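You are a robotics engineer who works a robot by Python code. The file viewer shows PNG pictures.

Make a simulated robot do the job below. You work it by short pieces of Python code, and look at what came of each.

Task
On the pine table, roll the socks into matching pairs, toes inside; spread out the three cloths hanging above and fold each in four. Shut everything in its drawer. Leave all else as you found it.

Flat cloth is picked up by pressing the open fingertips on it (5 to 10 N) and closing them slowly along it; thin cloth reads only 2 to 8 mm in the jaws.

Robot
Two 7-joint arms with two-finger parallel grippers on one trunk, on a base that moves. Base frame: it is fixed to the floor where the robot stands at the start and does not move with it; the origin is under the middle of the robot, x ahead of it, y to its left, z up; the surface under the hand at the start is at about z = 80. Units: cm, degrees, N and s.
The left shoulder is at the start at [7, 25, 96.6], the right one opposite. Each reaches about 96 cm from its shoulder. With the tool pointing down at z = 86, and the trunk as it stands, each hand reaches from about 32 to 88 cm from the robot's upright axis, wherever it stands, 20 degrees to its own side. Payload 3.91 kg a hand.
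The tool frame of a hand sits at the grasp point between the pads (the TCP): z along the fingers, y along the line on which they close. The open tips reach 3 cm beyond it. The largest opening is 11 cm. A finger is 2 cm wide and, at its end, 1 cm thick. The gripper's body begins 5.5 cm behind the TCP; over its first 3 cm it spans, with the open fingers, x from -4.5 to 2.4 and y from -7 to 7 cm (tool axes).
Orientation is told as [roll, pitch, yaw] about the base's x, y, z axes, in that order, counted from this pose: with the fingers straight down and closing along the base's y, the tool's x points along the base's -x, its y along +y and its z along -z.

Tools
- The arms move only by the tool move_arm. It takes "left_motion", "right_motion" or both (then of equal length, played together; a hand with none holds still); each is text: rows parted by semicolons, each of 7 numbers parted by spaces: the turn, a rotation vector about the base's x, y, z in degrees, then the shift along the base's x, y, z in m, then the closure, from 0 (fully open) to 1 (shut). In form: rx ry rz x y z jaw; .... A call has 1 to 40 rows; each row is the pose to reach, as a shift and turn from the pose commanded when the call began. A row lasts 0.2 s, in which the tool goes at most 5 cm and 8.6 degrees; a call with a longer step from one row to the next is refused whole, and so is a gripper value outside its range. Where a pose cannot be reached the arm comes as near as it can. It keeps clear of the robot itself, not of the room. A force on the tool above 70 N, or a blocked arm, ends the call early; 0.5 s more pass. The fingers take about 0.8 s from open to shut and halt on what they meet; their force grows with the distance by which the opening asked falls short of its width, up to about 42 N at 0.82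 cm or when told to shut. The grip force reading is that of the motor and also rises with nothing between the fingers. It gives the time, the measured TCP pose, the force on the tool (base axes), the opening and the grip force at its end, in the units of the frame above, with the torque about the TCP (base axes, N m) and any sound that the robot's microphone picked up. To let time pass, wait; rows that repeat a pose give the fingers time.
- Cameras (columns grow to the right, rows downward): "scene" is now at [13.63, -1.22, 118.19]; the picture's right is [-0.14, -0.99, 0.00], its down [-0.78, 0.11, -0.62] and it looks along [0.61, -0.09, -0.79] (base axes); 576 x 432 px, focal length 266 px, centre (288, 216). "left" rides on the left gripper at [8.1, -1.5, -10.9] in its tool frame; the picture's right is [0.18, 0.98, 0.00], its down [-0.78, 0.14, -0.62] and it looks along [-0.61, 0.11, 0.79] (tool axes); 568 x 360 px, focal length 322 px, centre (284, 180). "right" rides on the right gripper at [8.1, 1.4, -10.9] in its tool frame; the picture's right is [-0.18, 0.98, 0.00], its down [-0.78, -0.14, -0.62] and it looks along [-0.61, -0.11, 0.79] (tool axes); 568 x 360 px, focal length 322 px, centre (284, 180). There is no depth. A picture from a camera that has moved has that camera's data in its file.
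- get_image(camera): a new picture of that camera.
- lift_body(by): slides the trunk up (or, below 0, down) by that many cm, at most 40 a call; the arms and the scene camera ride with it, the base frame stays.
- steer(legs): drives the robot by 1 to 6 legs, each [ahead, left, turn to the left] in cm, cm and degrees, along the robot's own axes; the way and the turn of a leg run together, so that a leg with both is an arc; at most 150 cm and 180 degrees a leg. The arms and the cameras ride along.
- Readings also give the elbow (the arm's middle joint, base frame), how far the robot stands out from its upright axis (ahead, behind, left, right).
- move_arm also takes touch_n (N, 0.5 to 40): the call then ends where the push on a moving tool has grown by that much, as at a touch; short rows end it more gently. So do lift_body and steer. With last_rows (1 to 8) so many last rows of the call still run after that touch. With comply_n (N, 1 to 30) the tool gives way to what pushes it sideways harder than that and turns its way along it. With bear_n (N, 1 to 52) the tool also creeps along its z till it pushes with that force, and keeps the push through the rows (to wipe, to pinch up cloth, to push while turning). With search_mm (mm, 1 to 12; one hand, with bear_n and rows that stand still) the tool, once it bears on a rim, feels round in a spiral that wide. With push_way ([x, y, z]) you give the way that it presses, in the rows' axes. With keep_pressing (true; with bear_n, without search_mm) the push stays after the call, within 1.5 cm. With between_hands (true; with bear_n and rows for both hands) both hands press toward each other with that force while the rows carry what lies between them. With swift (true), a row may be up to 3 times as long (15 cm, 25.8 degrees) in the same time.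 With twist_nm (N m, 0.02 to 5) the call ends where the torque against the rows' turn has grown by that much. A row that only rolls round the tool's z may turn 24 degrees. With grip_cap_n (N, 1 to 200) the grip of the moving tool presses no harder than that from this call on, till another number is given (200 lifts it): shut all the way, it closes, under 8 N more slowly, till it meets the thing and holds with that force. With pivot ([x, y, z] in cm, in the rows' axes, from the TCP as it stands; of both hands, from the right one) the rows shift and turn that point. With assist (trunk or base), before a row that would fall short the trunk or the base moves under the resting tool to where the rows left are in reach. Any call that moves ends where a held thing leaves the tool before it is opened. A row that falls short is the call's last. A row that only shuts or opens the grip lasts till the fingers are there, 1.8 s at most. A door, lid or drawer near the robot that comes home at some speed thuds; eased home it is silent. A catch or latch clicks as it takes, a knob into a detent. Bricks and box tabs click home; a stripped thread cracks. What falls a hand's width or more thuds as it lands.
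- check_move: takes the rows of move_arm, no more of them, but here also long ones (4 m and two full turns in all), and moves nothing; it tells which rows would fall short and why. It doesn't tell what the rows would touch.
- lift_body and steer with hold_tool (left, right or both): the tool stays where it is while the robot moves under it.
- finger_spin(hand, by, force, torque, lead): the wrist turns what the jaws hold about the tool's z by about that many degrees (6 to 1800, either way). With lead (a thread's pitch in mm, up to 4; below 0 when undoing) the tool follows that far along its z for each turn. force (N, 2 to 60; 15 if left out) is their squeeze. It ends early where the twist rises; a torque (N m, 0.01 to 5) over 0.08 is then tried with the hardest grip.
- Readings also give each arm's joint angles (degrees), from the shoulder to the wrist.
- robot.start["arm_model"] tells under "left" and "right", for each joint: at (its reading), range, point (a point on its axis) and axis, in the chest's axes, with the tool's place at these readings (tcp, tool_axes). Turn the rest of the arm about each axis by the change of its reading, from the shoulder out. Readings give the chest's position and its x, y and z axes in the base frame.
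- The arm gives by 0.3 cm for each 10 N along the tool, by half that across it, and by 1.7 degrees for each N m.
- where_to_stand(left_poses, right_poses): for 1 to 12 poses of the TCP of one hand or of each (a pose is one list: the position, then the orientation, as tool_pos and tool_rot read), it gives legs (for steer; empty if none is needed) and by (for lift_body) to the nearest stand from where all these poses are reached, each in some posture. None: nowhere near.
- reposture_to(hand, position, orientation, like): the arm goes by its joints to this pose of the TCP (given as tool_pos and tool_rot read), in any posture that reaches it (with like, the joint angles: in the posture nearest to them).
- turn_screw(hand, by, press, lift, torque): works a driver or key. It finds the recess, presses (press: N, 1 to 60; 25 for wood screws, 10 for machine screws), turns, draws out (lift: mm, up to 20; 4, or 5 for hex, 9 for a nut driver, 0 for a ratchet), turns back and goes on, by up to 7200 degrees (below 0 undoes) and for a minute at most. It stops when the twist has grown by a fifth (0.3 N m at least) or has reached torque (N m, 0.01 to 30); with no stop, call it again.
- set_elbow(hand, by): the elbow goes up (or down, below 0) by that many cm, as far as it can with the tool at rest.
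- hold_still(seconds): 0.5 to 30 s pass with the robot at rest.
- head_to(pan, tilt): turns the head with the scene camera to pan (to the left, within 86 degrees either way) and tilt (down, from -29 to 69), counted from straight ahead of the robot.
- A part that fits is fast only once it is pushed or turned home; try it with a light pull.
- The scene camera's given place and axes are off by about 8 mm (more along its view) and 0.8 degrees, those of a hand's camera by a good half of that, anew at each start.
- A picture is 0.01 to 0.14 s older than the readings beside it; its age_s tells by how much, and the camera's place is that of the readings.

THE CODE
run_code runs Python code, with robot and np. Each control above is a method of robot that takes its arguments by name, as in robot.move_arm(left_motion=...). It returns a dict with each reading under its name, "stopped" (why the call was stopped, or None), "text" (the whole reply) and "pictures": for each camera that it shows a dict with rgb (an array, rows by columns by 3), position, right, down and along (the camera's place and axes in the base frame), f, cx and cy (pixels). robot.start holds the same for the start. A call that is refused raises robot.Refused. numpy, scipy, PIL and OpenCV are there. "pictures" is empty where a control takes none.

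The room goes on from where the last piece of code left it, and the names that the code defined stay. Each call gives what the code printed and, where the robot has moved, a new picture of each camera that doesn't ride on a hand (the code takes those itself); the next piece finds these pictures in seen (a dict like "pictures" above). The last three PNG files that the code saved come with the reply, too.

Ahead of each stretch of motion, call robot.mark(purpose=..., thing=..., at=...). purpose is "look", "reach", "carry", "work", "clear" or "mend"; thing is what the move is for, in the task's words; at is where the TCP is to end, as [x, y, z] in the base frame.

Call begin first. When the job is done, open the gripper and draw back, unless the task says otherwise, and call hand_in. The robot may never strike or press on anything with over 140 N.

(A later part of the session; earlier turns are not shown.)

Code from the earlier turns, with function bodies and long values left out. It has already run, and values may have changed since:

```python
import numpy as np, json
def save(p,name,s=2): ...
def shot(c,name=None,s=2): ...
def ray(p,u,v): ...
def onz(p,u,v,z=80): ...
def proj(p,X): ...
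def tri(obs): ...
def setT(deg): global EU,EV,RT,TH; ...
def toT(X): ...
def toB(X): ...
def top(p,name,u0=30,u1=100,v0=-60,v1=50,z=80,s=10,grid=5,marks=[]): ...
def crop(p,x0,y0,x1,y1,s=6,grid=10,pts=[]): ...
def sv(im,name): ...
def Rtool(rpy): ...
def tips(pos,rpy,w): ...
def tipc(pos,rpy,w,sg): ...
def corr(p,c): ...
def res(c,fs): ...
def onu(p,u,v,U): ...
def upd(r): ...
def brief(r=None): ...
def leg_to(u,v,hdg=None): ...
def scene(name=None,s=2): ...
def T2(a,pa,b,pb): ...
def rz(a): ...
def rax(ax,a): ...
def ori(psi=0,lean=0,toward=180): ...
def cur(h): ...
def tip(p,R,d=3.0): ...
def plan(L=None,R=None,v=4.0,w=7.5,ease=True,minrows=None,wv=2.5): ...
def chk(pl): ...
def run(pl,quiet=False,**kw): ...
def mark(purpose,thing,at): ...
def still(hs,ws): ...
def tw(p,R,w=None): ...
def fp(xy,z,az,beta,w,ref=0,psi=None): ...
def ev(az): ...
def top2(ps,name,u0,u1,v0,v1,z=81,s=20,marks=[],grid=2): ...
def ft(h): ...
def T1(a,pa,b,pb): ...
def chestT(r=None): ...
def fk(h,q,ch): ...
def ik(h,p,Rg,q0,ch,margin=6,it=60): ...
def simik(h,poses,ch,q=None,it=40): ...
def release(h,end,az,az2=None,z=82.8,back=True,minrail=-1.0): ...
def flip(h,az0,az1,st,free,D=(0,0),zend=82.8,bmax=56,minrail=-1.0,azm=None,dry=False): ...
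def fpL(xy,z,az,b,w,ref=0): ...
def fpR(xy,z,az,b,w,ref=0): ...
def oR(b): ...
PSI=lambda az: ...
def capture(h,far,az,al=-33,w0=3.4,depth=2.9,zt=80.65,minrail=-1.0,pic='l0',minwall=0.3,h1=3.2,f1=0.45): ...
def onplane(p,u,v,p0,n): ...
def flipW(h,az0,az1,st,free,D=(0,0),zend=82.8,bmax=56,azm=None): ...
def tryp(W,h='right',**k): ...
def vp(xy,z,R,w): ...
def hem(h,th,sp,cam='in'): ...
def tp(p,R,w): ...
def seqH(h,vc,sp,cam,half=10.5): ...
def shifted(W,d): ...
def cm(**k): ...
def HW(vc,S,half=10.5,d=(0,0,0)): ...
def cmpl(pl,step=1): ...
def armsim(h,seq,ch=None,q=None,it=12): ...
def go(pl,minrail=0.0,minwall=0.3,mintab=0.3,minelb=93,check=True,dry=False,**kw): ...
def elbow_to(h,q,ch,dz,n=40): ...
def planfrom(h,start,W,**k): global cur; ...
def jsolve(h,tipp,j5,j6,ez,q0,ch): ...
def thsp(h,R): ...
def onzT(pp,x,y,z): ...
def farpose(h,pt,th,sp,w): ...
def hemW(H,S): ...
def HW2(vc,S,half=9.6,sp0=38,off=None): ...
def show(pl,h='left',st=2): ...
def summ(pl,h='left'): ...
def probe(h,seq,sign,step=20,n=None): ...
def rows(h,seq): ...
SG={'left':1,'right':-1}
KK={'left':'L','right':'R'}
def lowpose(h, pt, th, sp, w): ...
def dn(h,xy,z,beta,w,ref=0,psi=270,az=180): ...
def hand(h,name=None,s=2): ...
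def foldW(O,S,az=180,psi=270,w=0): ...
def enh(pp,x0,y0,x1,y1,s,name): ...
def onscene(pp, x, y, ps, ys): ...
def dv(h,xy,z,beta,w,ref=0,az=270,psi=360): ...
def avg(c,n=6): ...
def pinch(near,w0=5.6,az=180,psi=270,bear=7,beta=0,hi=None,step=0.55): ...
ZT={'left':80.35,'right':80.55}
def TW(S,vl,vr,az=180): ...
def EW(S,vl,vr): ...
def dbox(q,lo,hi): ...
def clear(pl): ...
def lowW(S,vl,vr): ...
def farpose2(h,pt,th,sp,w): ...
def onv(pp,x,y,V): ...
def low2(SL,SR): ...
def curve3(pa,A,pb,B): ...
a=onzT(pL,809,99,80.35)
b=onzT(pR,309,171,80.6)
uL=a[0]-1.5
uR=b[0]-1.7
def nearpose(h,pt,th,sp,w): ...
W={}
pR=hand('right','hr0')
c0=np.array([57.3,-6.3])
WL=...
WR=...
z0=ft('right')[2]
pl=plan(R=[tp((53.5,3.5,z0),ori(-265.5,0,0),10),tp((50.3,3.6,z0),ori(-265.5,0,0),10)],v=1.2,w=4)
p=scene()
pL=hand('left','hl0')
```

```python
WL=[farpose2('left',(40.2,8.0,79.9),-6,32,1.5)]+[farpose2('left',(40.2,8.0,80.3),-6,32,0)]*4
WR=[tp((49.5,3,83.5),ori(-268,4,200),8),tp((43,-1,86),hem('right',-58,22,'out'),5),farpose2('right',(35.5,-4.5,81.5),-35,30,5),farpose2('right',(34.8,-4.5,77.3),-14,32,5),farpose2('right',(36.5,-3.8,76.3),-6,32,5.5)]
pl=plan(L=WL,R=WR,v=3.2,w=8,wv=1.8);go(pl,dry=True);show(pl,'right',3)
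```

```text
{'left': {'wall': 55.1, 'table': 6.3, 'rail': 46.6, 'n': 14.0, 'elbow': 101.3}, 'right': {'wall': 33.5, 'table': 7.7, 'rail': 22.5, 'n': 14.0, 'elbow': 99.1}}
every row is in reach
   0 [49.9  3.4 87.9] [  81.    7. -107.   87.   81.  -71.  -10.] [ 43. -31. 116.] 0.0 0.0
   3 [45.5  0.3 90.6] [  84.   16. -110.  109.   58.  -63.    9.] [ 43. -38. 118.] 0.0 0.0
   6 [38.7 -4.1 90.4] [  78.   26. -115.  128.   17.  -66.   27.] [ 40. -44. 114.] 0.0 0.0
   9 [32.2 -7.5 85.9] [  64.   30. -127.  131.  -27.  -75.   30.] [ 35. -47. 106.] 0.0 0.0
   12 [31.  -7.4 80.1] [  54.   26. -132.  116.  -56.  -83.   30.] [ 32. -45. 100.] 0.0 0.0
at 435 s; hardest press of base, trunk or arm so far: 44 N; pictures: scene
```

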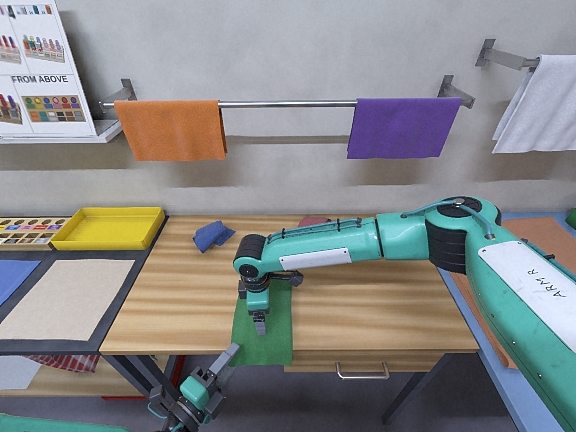

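```python
mark('reach','green cloth end',pl['right'][-1][0]);go(pl,minrail=0)
p=scene();pR=hand('right','hr0');pL=hand('left','hl0');top(p,'t1',33,73,-20,25,80.3,16)
```

```text
{'left': {'wall': 55.1, 'table': 6.3, 'rail': 46.6, 'n': 14.0, 'elbow': 101.3}, 'right': {'wall': 33.5, 'table': 7.7, 'rail': 22.5, 'n': 14.0, 'elbow': 99.1}}
t 438.8 stopped None base [-1.87, -4.2, 16.5] chest z 122.16
  left T [37.71  9.56 80.68] rot [84.5, -3.0, -105.4] F [1.02 3.04 0.2 ] w 0.25 g 41.7 q [40.7, 51.3, -110.4, 117.7, -74.0, -59.1, 32.7] elbT [ 20.64  51.45 101.7 ]
  right T [34.25 -5.48 79.33] rot [-84.5, -3.4, 139.0] F [ 0.82 -0.04  0.1 ] w 5.58 g 0.1 q [48.2, 29.5, -125.1, 114.2, -62.0, -78.0, 26.2] elbT [ 29.67 -46.91  97.59]
  | left joints allow a turn about the tool's z of: [210.0, -140.0] | right joints allow a turn about the tool's z of: [150.0, -210.0] | hardest press of base, trunk or arm so far: 44 N | stops so far: 1
at 439 s; hardest press of base, trunk or arm so far: 44 N; pictures: scene, hr0.png, hl0.png, t1.png
```

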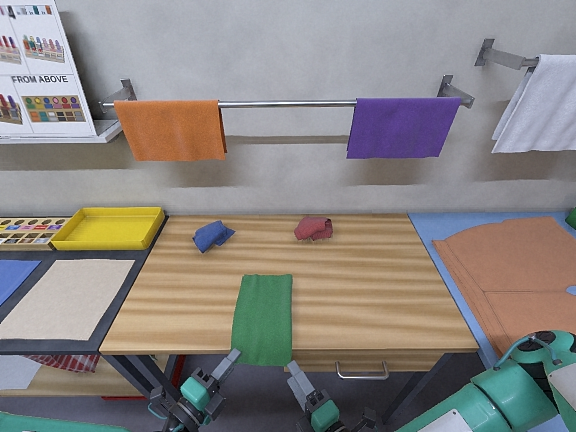

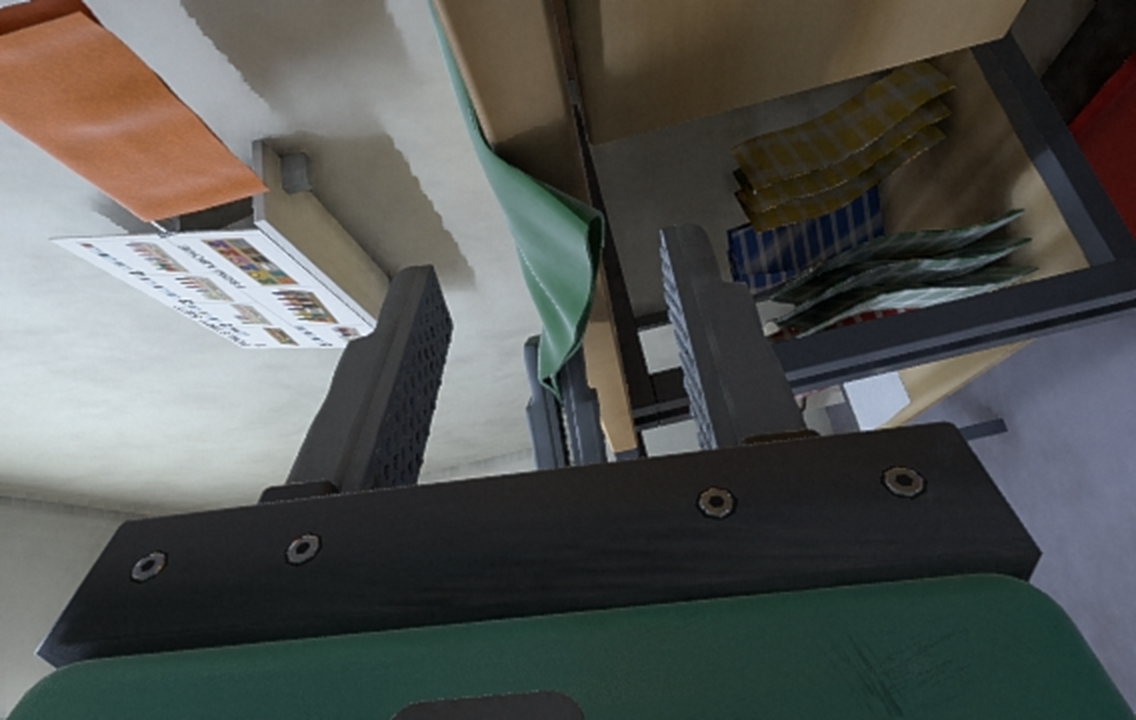

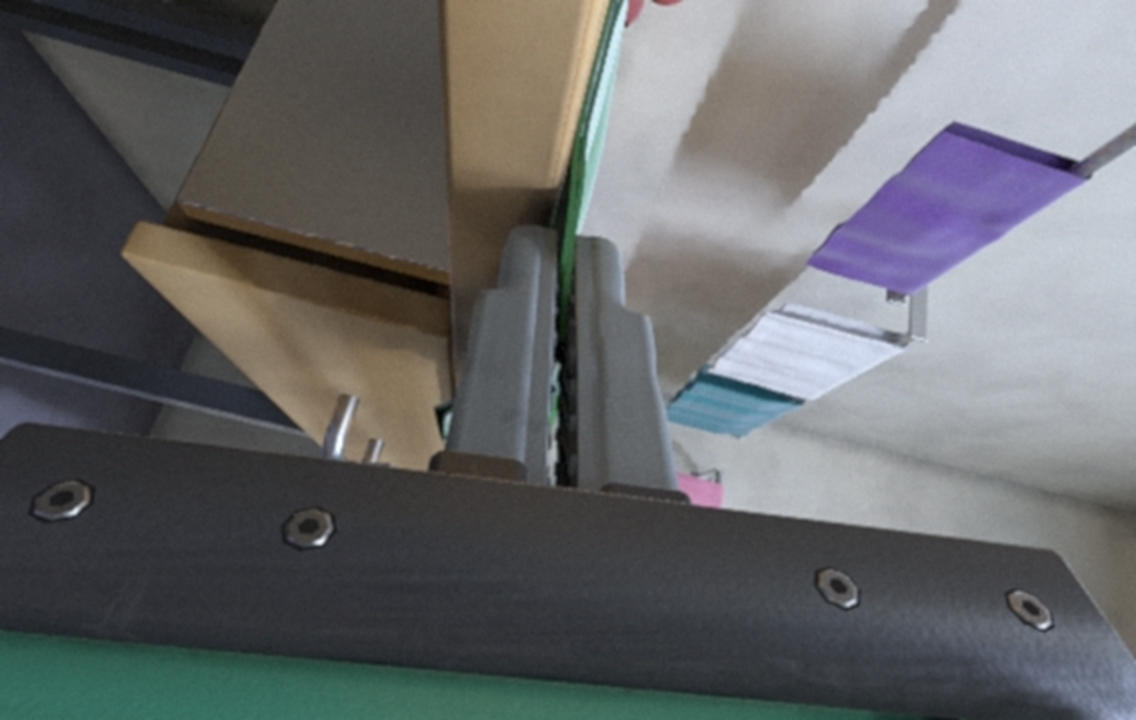

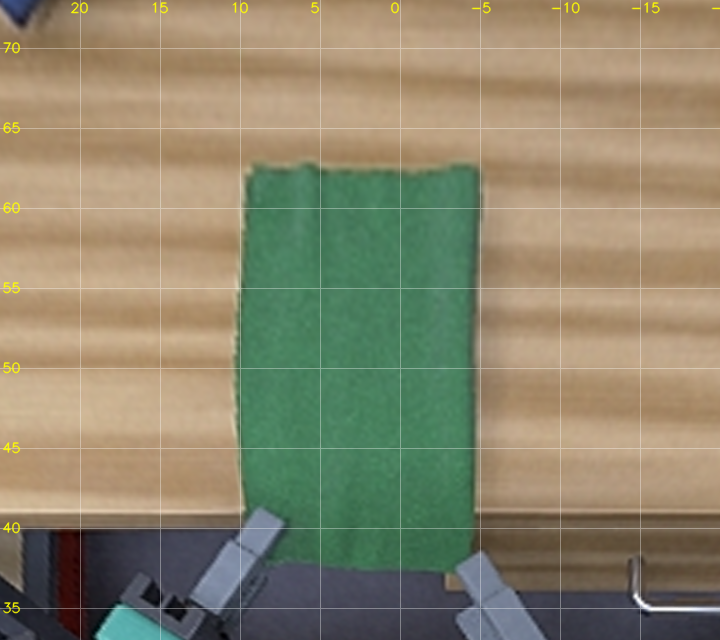

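```python
print(onv(pR,600,215,-4.4))
SR=[(40.3,-2.1,76.4,-4,32,5.6),(40.2,-2.1,78.3,-4,32,4.2),(40.1,-2.1,79.9,-5,32,2.2),(40.1,-2.1,80.5,-6,32,0),(39.9,-2.1,80.8,-6,32,0)]
go(plan(R=low2([],SR)['R'],v=1.4,w=6,wv=1.3,minrows=[1,1,1,1,1.5]),minrail=0)
pR=hand('right','hr0');p=scene();sv(crop(p,206,320,326,400,8),'c')
```

```text
[37.94 -4.4  77.47]
{'right': {'wall': 55.1, 'table': 5.3, 'rail': 46.8, 'n': 10.0, 'elbow': 97.8}}
t 441.1 stopped None base [-1.86, -4.2, 16.5] chest z 122.18
  left T [37.71  9.57 80.68] rot [84.5, -3.0, -105.4] F [1.15 2.79 0.3 ] w 0.25 g 41.9 q [40.7, 51.3, -110.4, 117.6, -74.0, -59.1, 32.7] elbT [ 20.64  51.45 101.7 ]
  right T [37.43 -3.68 81.11] rot [-85.4, -3.0, 138.7] F [1.06 0.41 0.2 ] w 0.3 g 11.9 q [50.4, 28.0, -121.9, 113.6, -58.4, -76.0, 25.0] elbT [ 31.01 -45.95  98.42]
  | right joints allow a turn about the tool's z of: [160.0, -210.0] | hardest press of base, trunk or arm so far: 44 N | stops so far: 1
at 441 s; hardest press of base, trunk or arm so far: 44 N; pictures: scene, hr0.png, c.png
```

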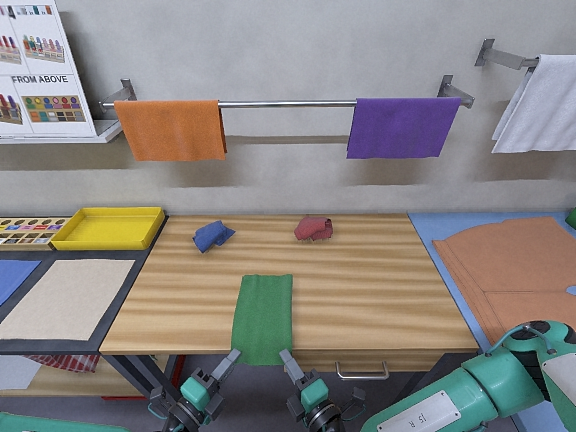

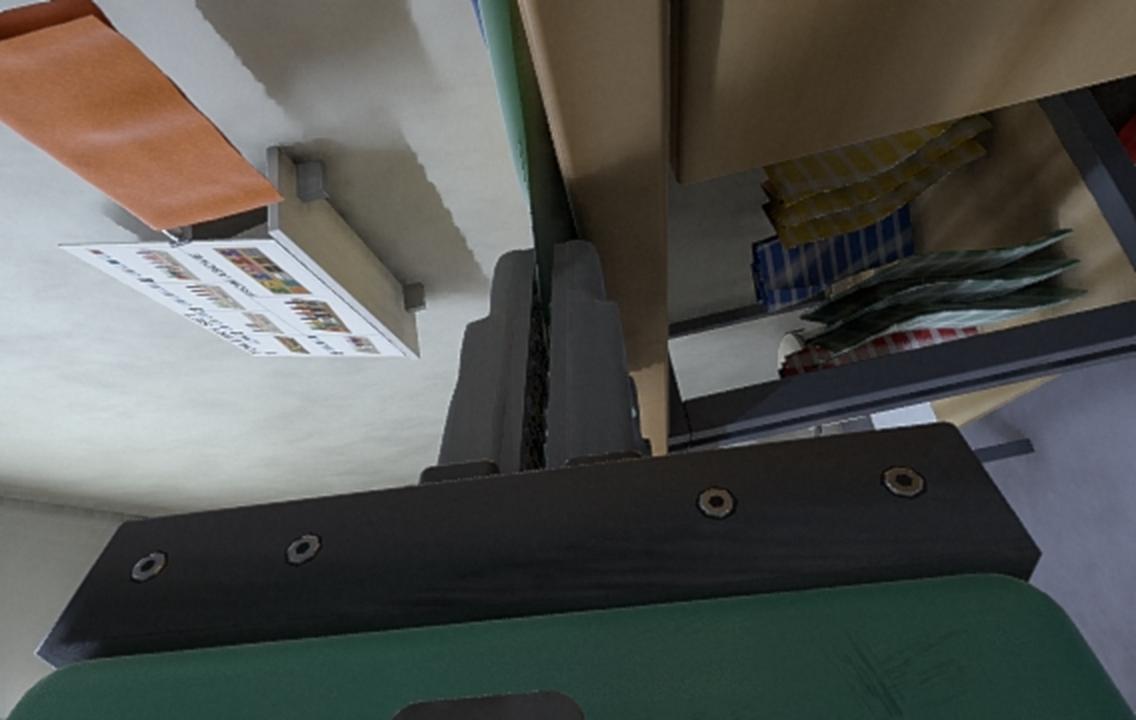

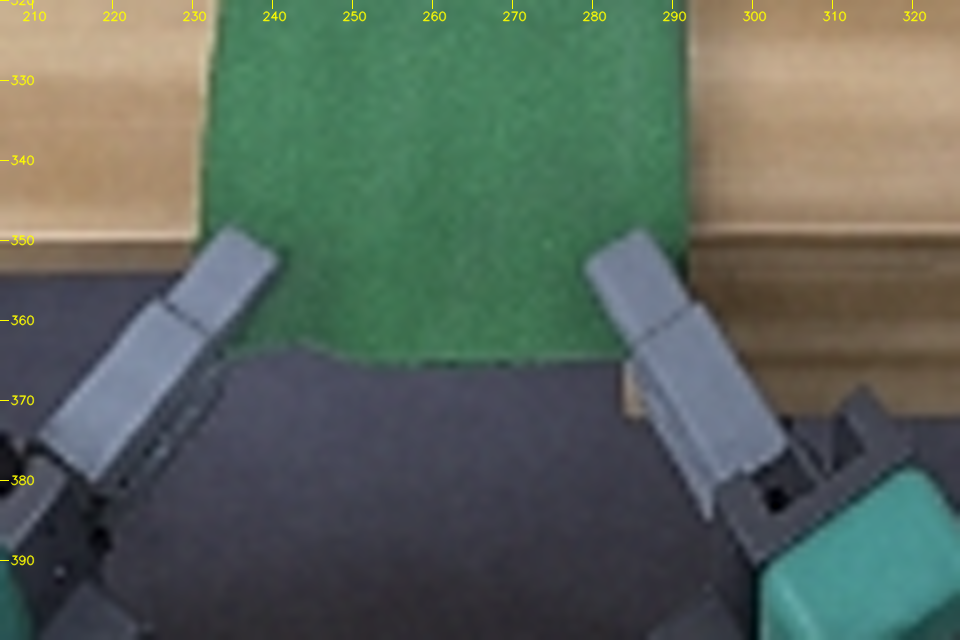

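```python
S=[(41,83.3,-14,31,0,0),(44,86.7,-33,30,0,0),(47.3,89,-55,29,0,0),(50.5,89.5,-76,28,0,0),(54,87.3,-93,27,0,0),(57.3,84.2,-105,27,0,0)]
pl=plan(**EW(S,7.85,-2.05),v=2.4,w=7.5);mark('work','green cloth',pl['left'][-1][0]);go(pl,minrail=0)
pL=hand('left','hl0');pR=hand('right','hr0');p=scene();top(p,'t1',35,75,-20,25,80.3,16)
```

```text
{'left': {'wall': 22.6, 'table': 6.3, 'rail': 10.5, 'n': 16.0, 'elbow': 102.5}, 'right': {'wall': 22.6, 'table': 6.4, 'rail': 10.5, 'n': 16.0, 'elbow': 99.3}}
t 444.9 stopped None base [-1.87, -4.2, 16.5] chest z 122.0
  left T [57.93  9.19 86.73] rot [-16.2, -25.9, -65.7] F [0.6  0.97 1.9 ] w 0.28 g 41.3 q [86.8, 33.2, -113.5, 82.0, 124.3, -56.5, -53.9] elbT [ 38.32  41.75 119.29]
  right T [58.02 -3.42 86.81] rot [16.9, -25.6, 99.3] F [0.5  0.27 0.3 ] w 0.28 g 11.4 q [79.5, 20.2, -101.8, 75.8, 114.0, -60.1, -41.3] elbT [ 41.38 -40.59 114.72]
  | left joints allow a turn about the tool's z of: [120.0, -250.0] | right joints allow a turn about the tool's z of: [240.0, -130.0] | hardest press of base, trunk or arm so far: 44 N | stops so far: 1
at 445 s; hardest press of base, trunk or arm so far: 44 N; pictures: scene, hl0.png, hr0.png, t1.png
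```

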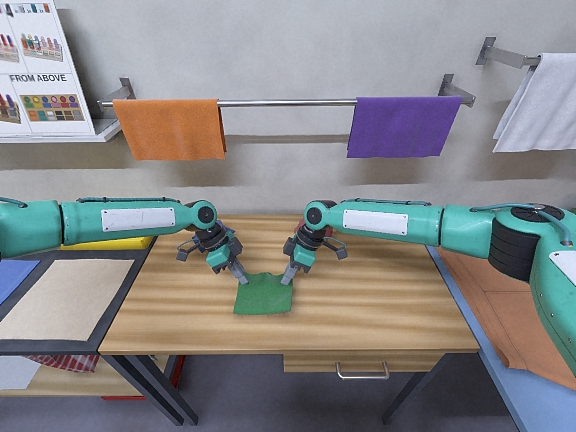

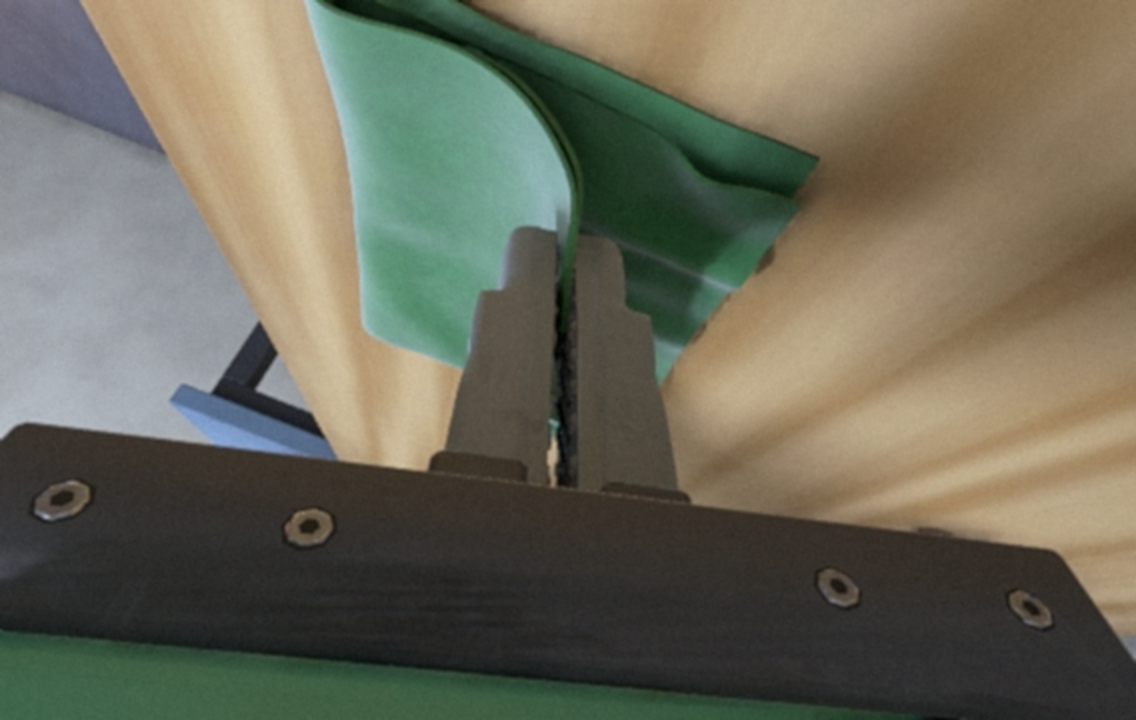

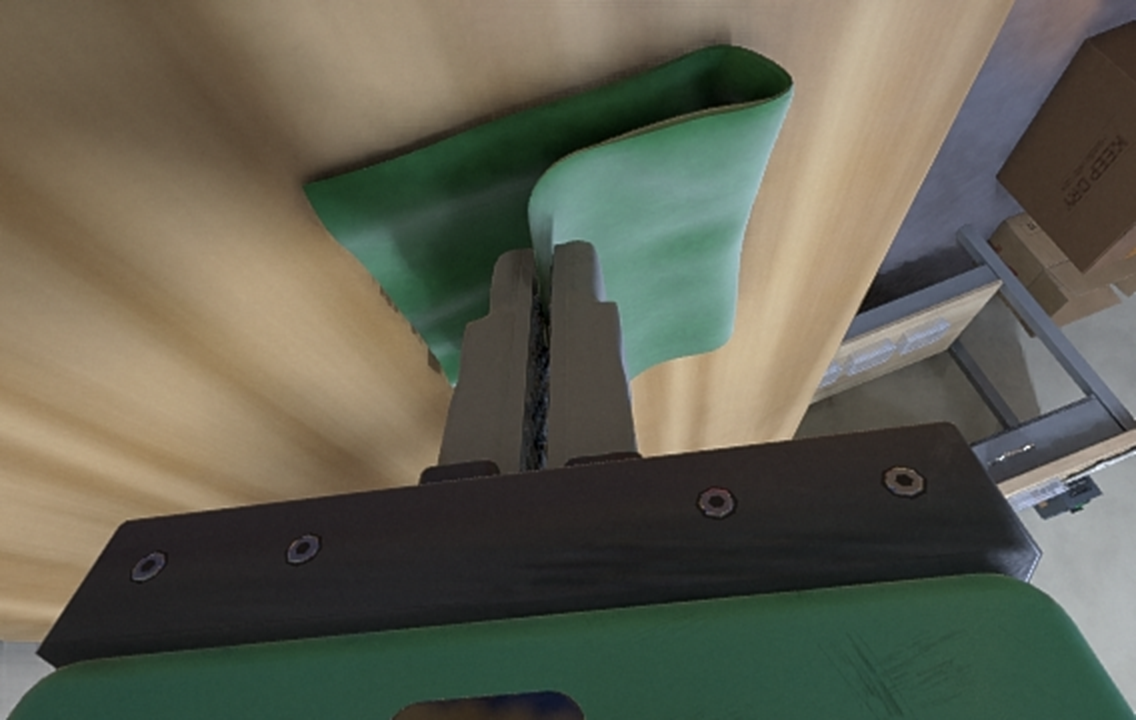

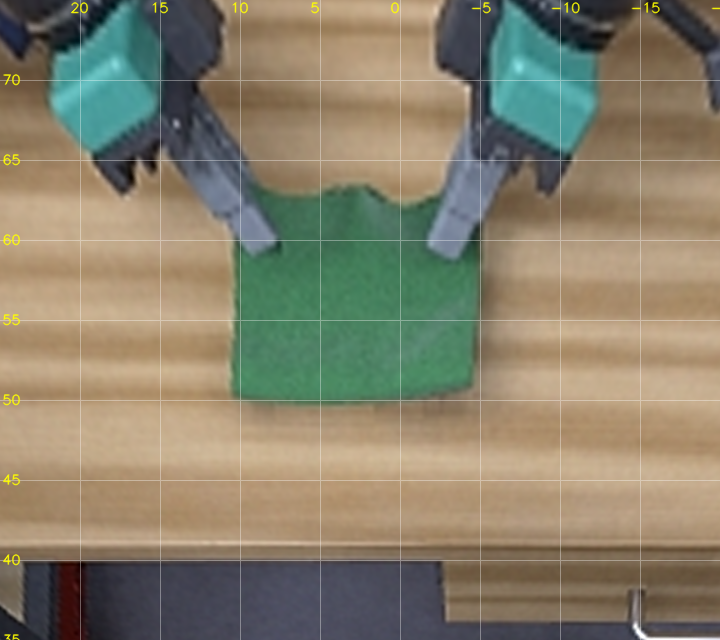

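```python
import inspect
print(brief())
```

```text
t 444.9 stopped None base [-1.87, -4.2, 16.5] chest z 122.0
  left T [57.93  9.19 86.73] rot [-16.2, -25.9, -65.7] F [0.6  0.97 1.9 ] w 0.28 g 41.3 q [86.8, 33.2, -113.5, 82.0, 124.3, -56.5, -53.9] elbT [ 38.32  41.75 119.29]
  right T [58.02 -3.42 86.81] rot [16.9, -25.6, 99.3] F [0.5  0.27 0.3 ] w 0.28 g 11.4 q [79.5, 20.2, -101.8, 75.8, 114.0, -60.1, -41.3] elbT [ 41.38 -40.59 114.72]
  | left joints allow a turn about the tool's z of: [120.0, -250.0] | right joints allow a turn about the tool's z of: [240.0, -130.0] | hardest press of base, trunk or arm so far: 44 N | stops so far: 1
None
at 445 s; hardest press of base, trunk or arm so far: 44 N; pictures: none, as the robot has not moved
```

```python
p=scene('s');pl_=hand('left','l');pr_=hand('right','r')
print(ft('left'),ft('right'))
```

```text
[57.27  7.83 84.14] [57.31 -2.07 84.22]
at 445 s; hardest press of base, trunk or arm so far: 44 N; pictures: s.png, l.png, r.png
```

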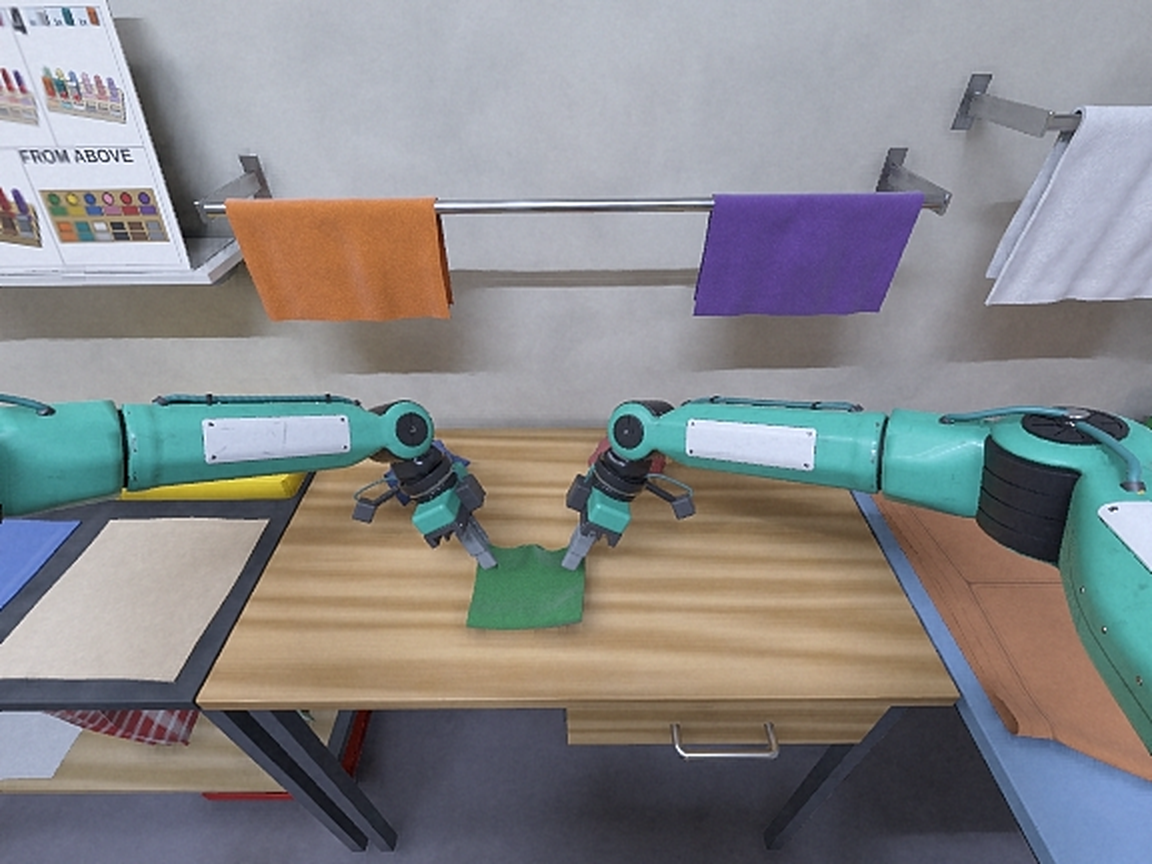

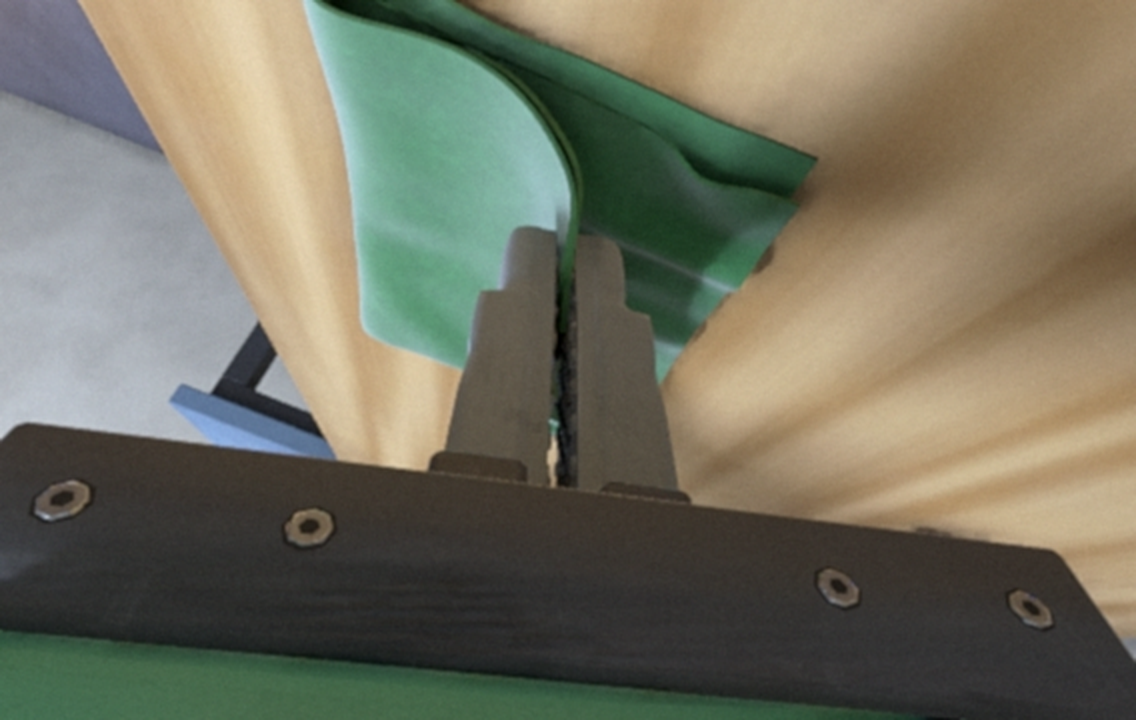

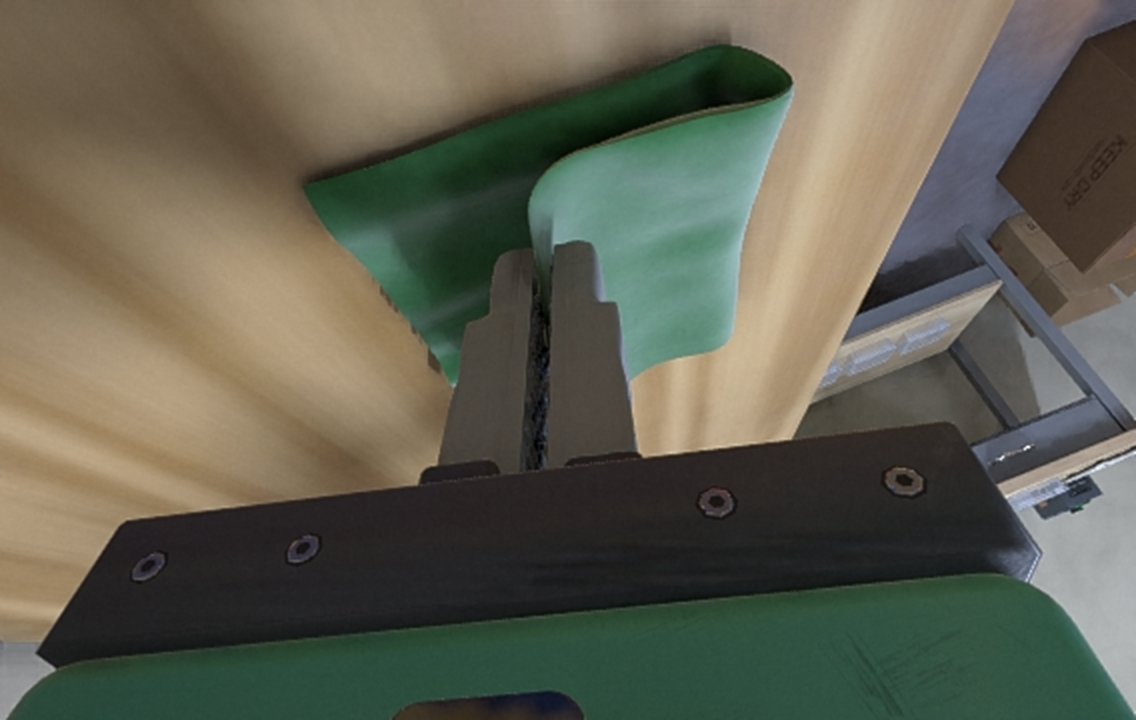

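```python
print('L far corner',onzT(pl_,817,159,80.3),'upper layer',onzT(pl_,797,208,80.7),'R far',onzT(pr_,305,184,80.5))
print('R fold',onzT(pr_,792,82,81.5),onzT(pr_,725,45,80.4))
S=[(58.9,82.9,-109,27,0,0),(59.7,ZT['left']+1.55,-112,27,0,0)]
W=EW(S,7.85,-2.05)
W['R']=[(q[0]+[0,0,0.2*(i==1)],q[1],q[2]) for i,q in enumerate(W['R'])]
pl=plan(**W,v=2.0,w=4)
go(pl,dry=True);summ(pl,'left');summ(pl,'right')
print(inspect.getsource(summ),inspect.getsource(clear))
```

```text
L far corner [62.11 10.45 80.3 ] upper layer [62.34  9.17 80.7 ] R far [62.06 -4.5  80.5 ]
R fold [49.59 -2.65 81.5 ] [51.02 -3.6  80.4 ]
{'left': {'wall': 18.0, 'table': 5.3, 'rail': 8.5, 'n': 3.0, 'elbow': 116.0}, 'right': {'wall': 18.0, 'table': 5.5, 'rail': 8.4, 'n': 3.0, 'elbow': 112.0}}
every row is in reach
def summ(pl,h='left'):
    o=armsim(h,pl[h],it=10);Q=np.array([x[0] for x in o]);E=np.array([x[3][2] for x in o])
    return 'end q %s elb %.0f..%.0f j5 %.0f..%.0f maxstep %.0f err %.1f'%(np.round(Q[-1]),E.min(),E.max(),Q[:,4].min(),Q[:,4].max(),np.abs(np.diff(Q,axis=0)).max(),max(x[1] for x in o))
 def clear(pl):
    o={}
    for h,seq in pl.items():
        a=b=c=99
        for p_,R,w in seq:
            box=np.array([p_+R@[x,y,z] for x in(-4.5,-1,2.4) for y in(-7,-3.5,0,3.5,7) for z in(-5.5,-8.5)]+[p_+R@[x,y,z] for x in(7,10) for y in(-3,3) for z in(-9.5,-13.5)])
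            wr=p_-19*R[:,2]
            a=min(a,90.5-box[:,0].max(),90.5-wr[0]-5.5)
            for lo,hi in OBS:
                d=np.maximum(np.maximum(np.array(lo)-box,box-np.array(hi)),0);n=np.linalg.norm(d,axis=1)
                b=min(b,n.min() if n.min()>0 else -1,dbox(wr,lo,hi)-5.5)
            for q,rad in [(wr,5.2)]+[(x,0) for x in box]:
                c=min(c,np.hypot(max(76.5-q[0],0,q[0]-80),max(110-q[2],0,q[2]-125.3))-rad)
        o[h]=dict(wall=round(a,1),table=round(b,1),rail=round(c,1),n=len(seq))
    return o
at 445 s; hardest press of base, trunk or arm so far: 44 N; pictures: scene
```

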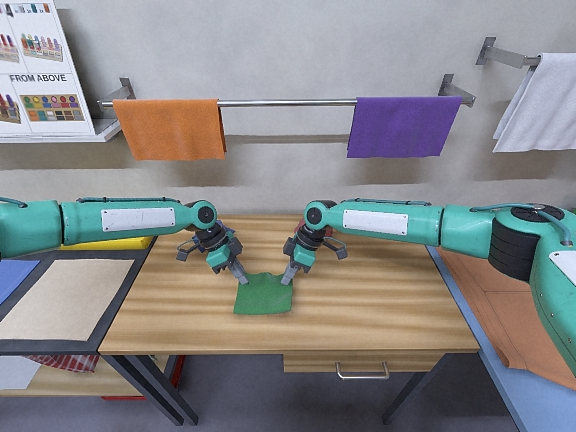

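```python
S=[(58.7,82.9,-109,27,0,0),(59.4,ZT['left']+1.5,-112,27,0,0)]
W=EW(S,7.85,-2.05)
W['R']=[(q[0]+[0,0,0.2*(i==1)],q[1],q[2]) for i,q in enumerate(W['R'])]
pl=plan(**W,v=2.0,w=4)
mark('work','green cloth',W['L'][-1][0])
r=go(pl)
p=scene('s');pl_=hand('left','l');pr_=hand('right','r')
```

```text
{'left': {'wall': 18.3, 'table': 5.2, 'rail': 8.8, 'n': 3.0, 'elbow': 116.1}, 'right': {'wall': 18.3, 'table': 5.4, 'rail': 8.6, 'n': 3.0, 'elbow': 112.0}}
t 446.1 stopped None base [-1.86, -4.2, 16.5] chest z 122.14
  left T [60.44  9.23 84.35] rot [-24.3, -25.3, -62.7] F [0.69 1.25 2.  ] w 0.28 g 42.4 q [81.7, 27.7, -110.7, 67.7, 130.2, -66.4, -60.3] elbT [ 39.68  38.31 116.21]
  right T [60.38 -3.45 84.48] rot [24.5, -25.0, 95.7] F [ 0.41 -0.02  0.1 ] w 0.28 g 11.5 q [76.0, 15.3, -100.2, 62.1, 120.6, -67.5, -48.7] elbT [ 41.75 -37.26 112.4 ]
  | left joints allow a turn about the tool's z of: [110.0, -250.0] | right joints allow a turn about the tool's z of: [240.0, -120.0] | hardest press of base, trunk or arm so far: 44 N | stops so far: 1
at 447 s; hardest press of base, trunk or arm so far: 44 N; pictures: scene, s.png, l.png, r.png
```

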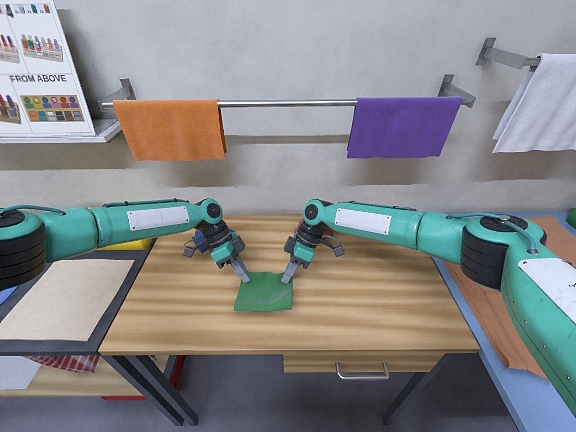

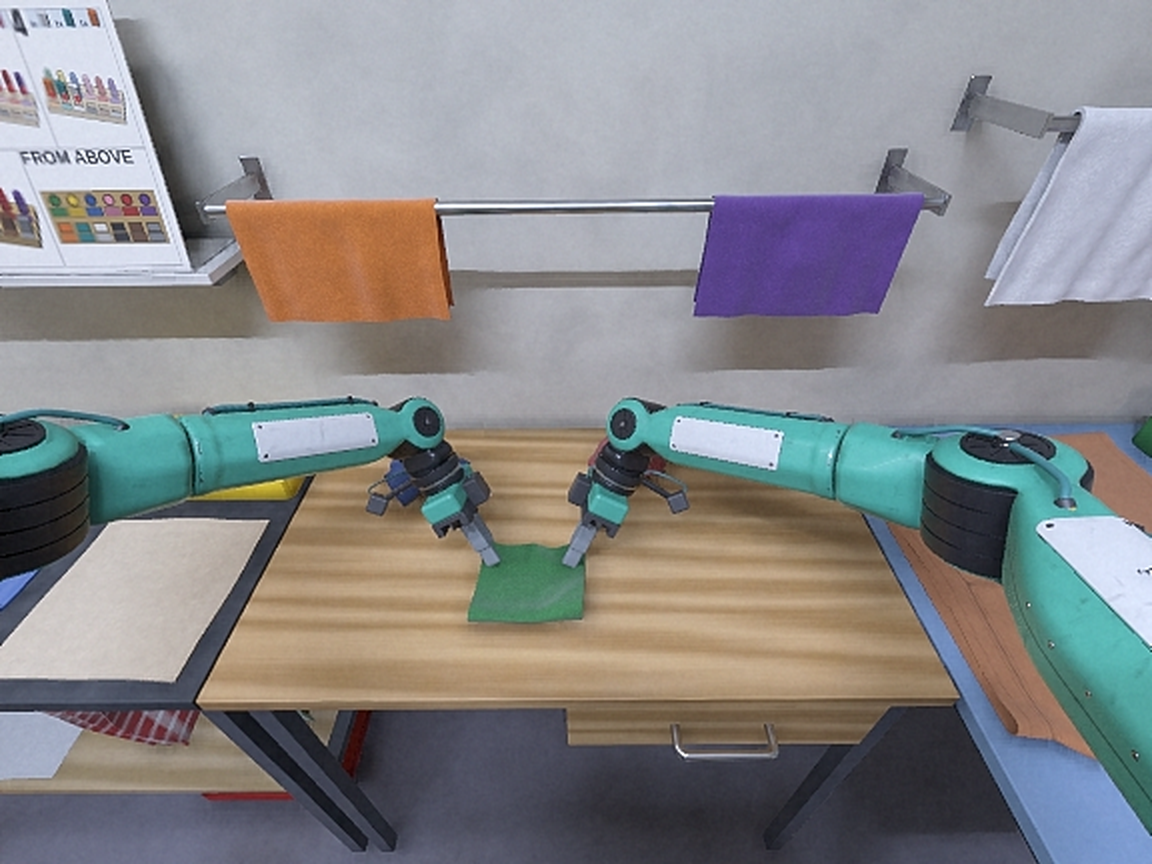

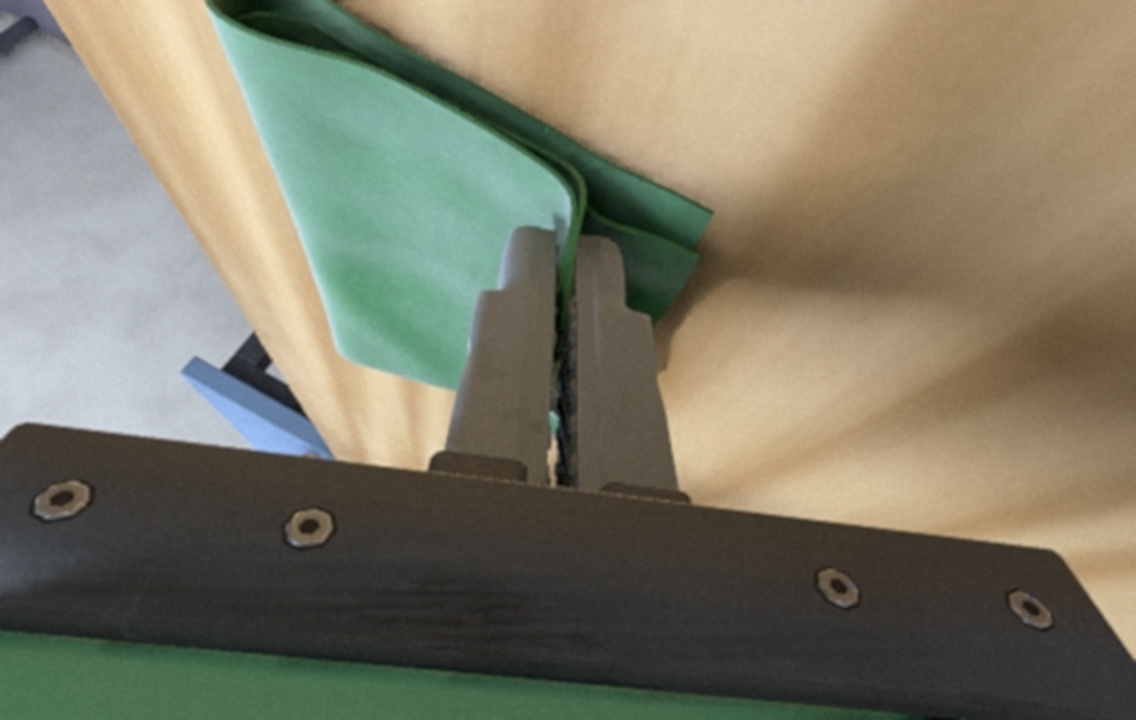

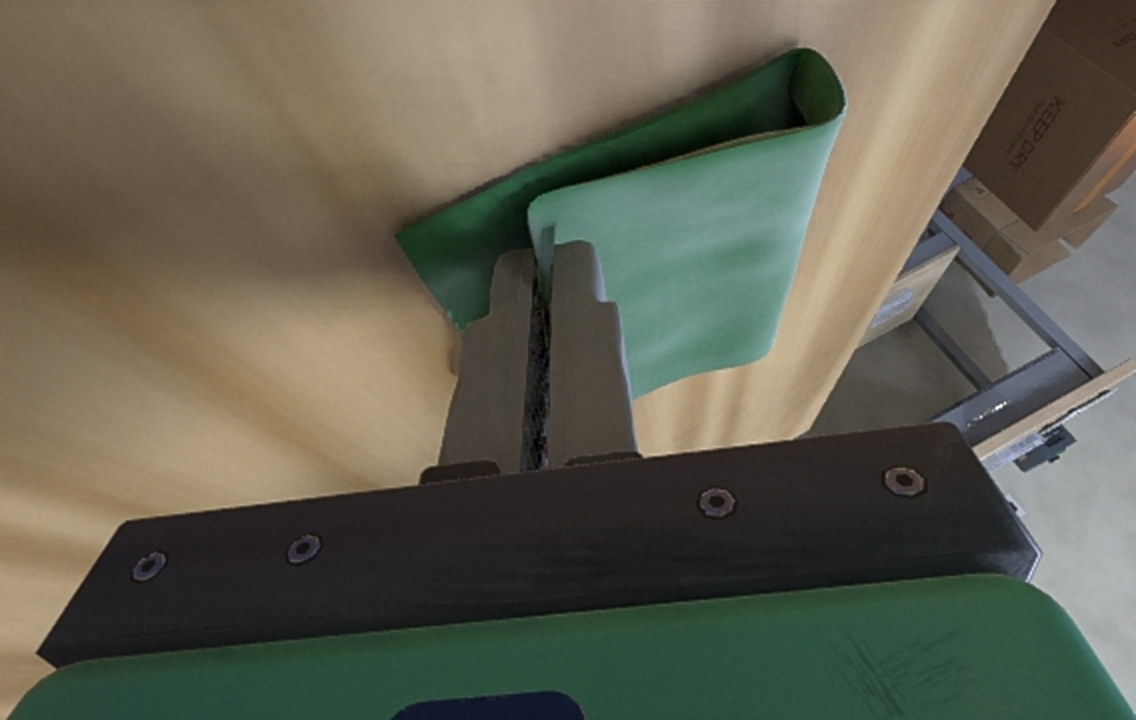

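```python
def relW(SL_,vl,vr,dzr=0.2):
    return {'L':[nearpose('left',(u,vl+d,z),th,sp,w) for u,z,th,sp,w,d in SL_],'R':[nearpose('right',(u,vr-d,z+dzr),th,sp,w) for u,z,th,sp,w,d in SL_]}
S=[(59.6,82.35,-108,27,1.8,0),(61.2,82.5,-105,27,2.1,0),(62.6,82.8,-102,27,2.2,0),(63.8,86,-97,27,2.4,0.5),(62,92,-85,28,2.6,3)]
W=relW(S,7.85,-2.05)
pl=plan(**W,v=2.5,w=6,minrows=[2,1,1,1,1.5])
mark('clear','green cloth',W['L'][-1][0])
r=go(pl)
p=scene('s');pl_=hand('left','l');pr_=hand('right','r')
```

```text
{'left': {'wall': 17.0, 'table': 5.4, 'rail': 5.3, 'n': 10.0, 'elbow': 116.1}, 'right': {'wall': 17.0, 'table': 5.6, 'rail': 5.2, 'n': 10.0, 'elbow': 112.3}}
t 450.3 stopped None base [-1.86, -4.2, 16.5] chest z 122.15
  left T [62.99 12.32 94.74] rot [5.0, -27.9, -75.5] F [1.52 0.9  1.  ] w 2.58 g 0.0 q [95.0, 39.4, -113.2, 88.1, 115.7, -48.1, -55.0] elbT [ 35.93  45.3  124.2 ]
  right T [63.01 -6.37 94.94] rot [-5.6, -27.7, 109.2] F [ 0.56  0.46 -0.2 ] w 2.48 g 0.0 q [88.4, 26.7, -102.9, 84.9, 103.0, -50.5, -38.9] elbT [ 40.53 -44.84 120.68]
  | left joints allow a turn about the tool's z of: [120.0, -250.0] | right joints allow a turn about the tool's z of: [240.0, -130.0] | hardest press of base, trunk or arm so far: 44 N | stops so far: 1
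at 450 s; hardest press of base, trunk or arm so far: 44 N; pictures: scene, s.png, l.png, r.png
```

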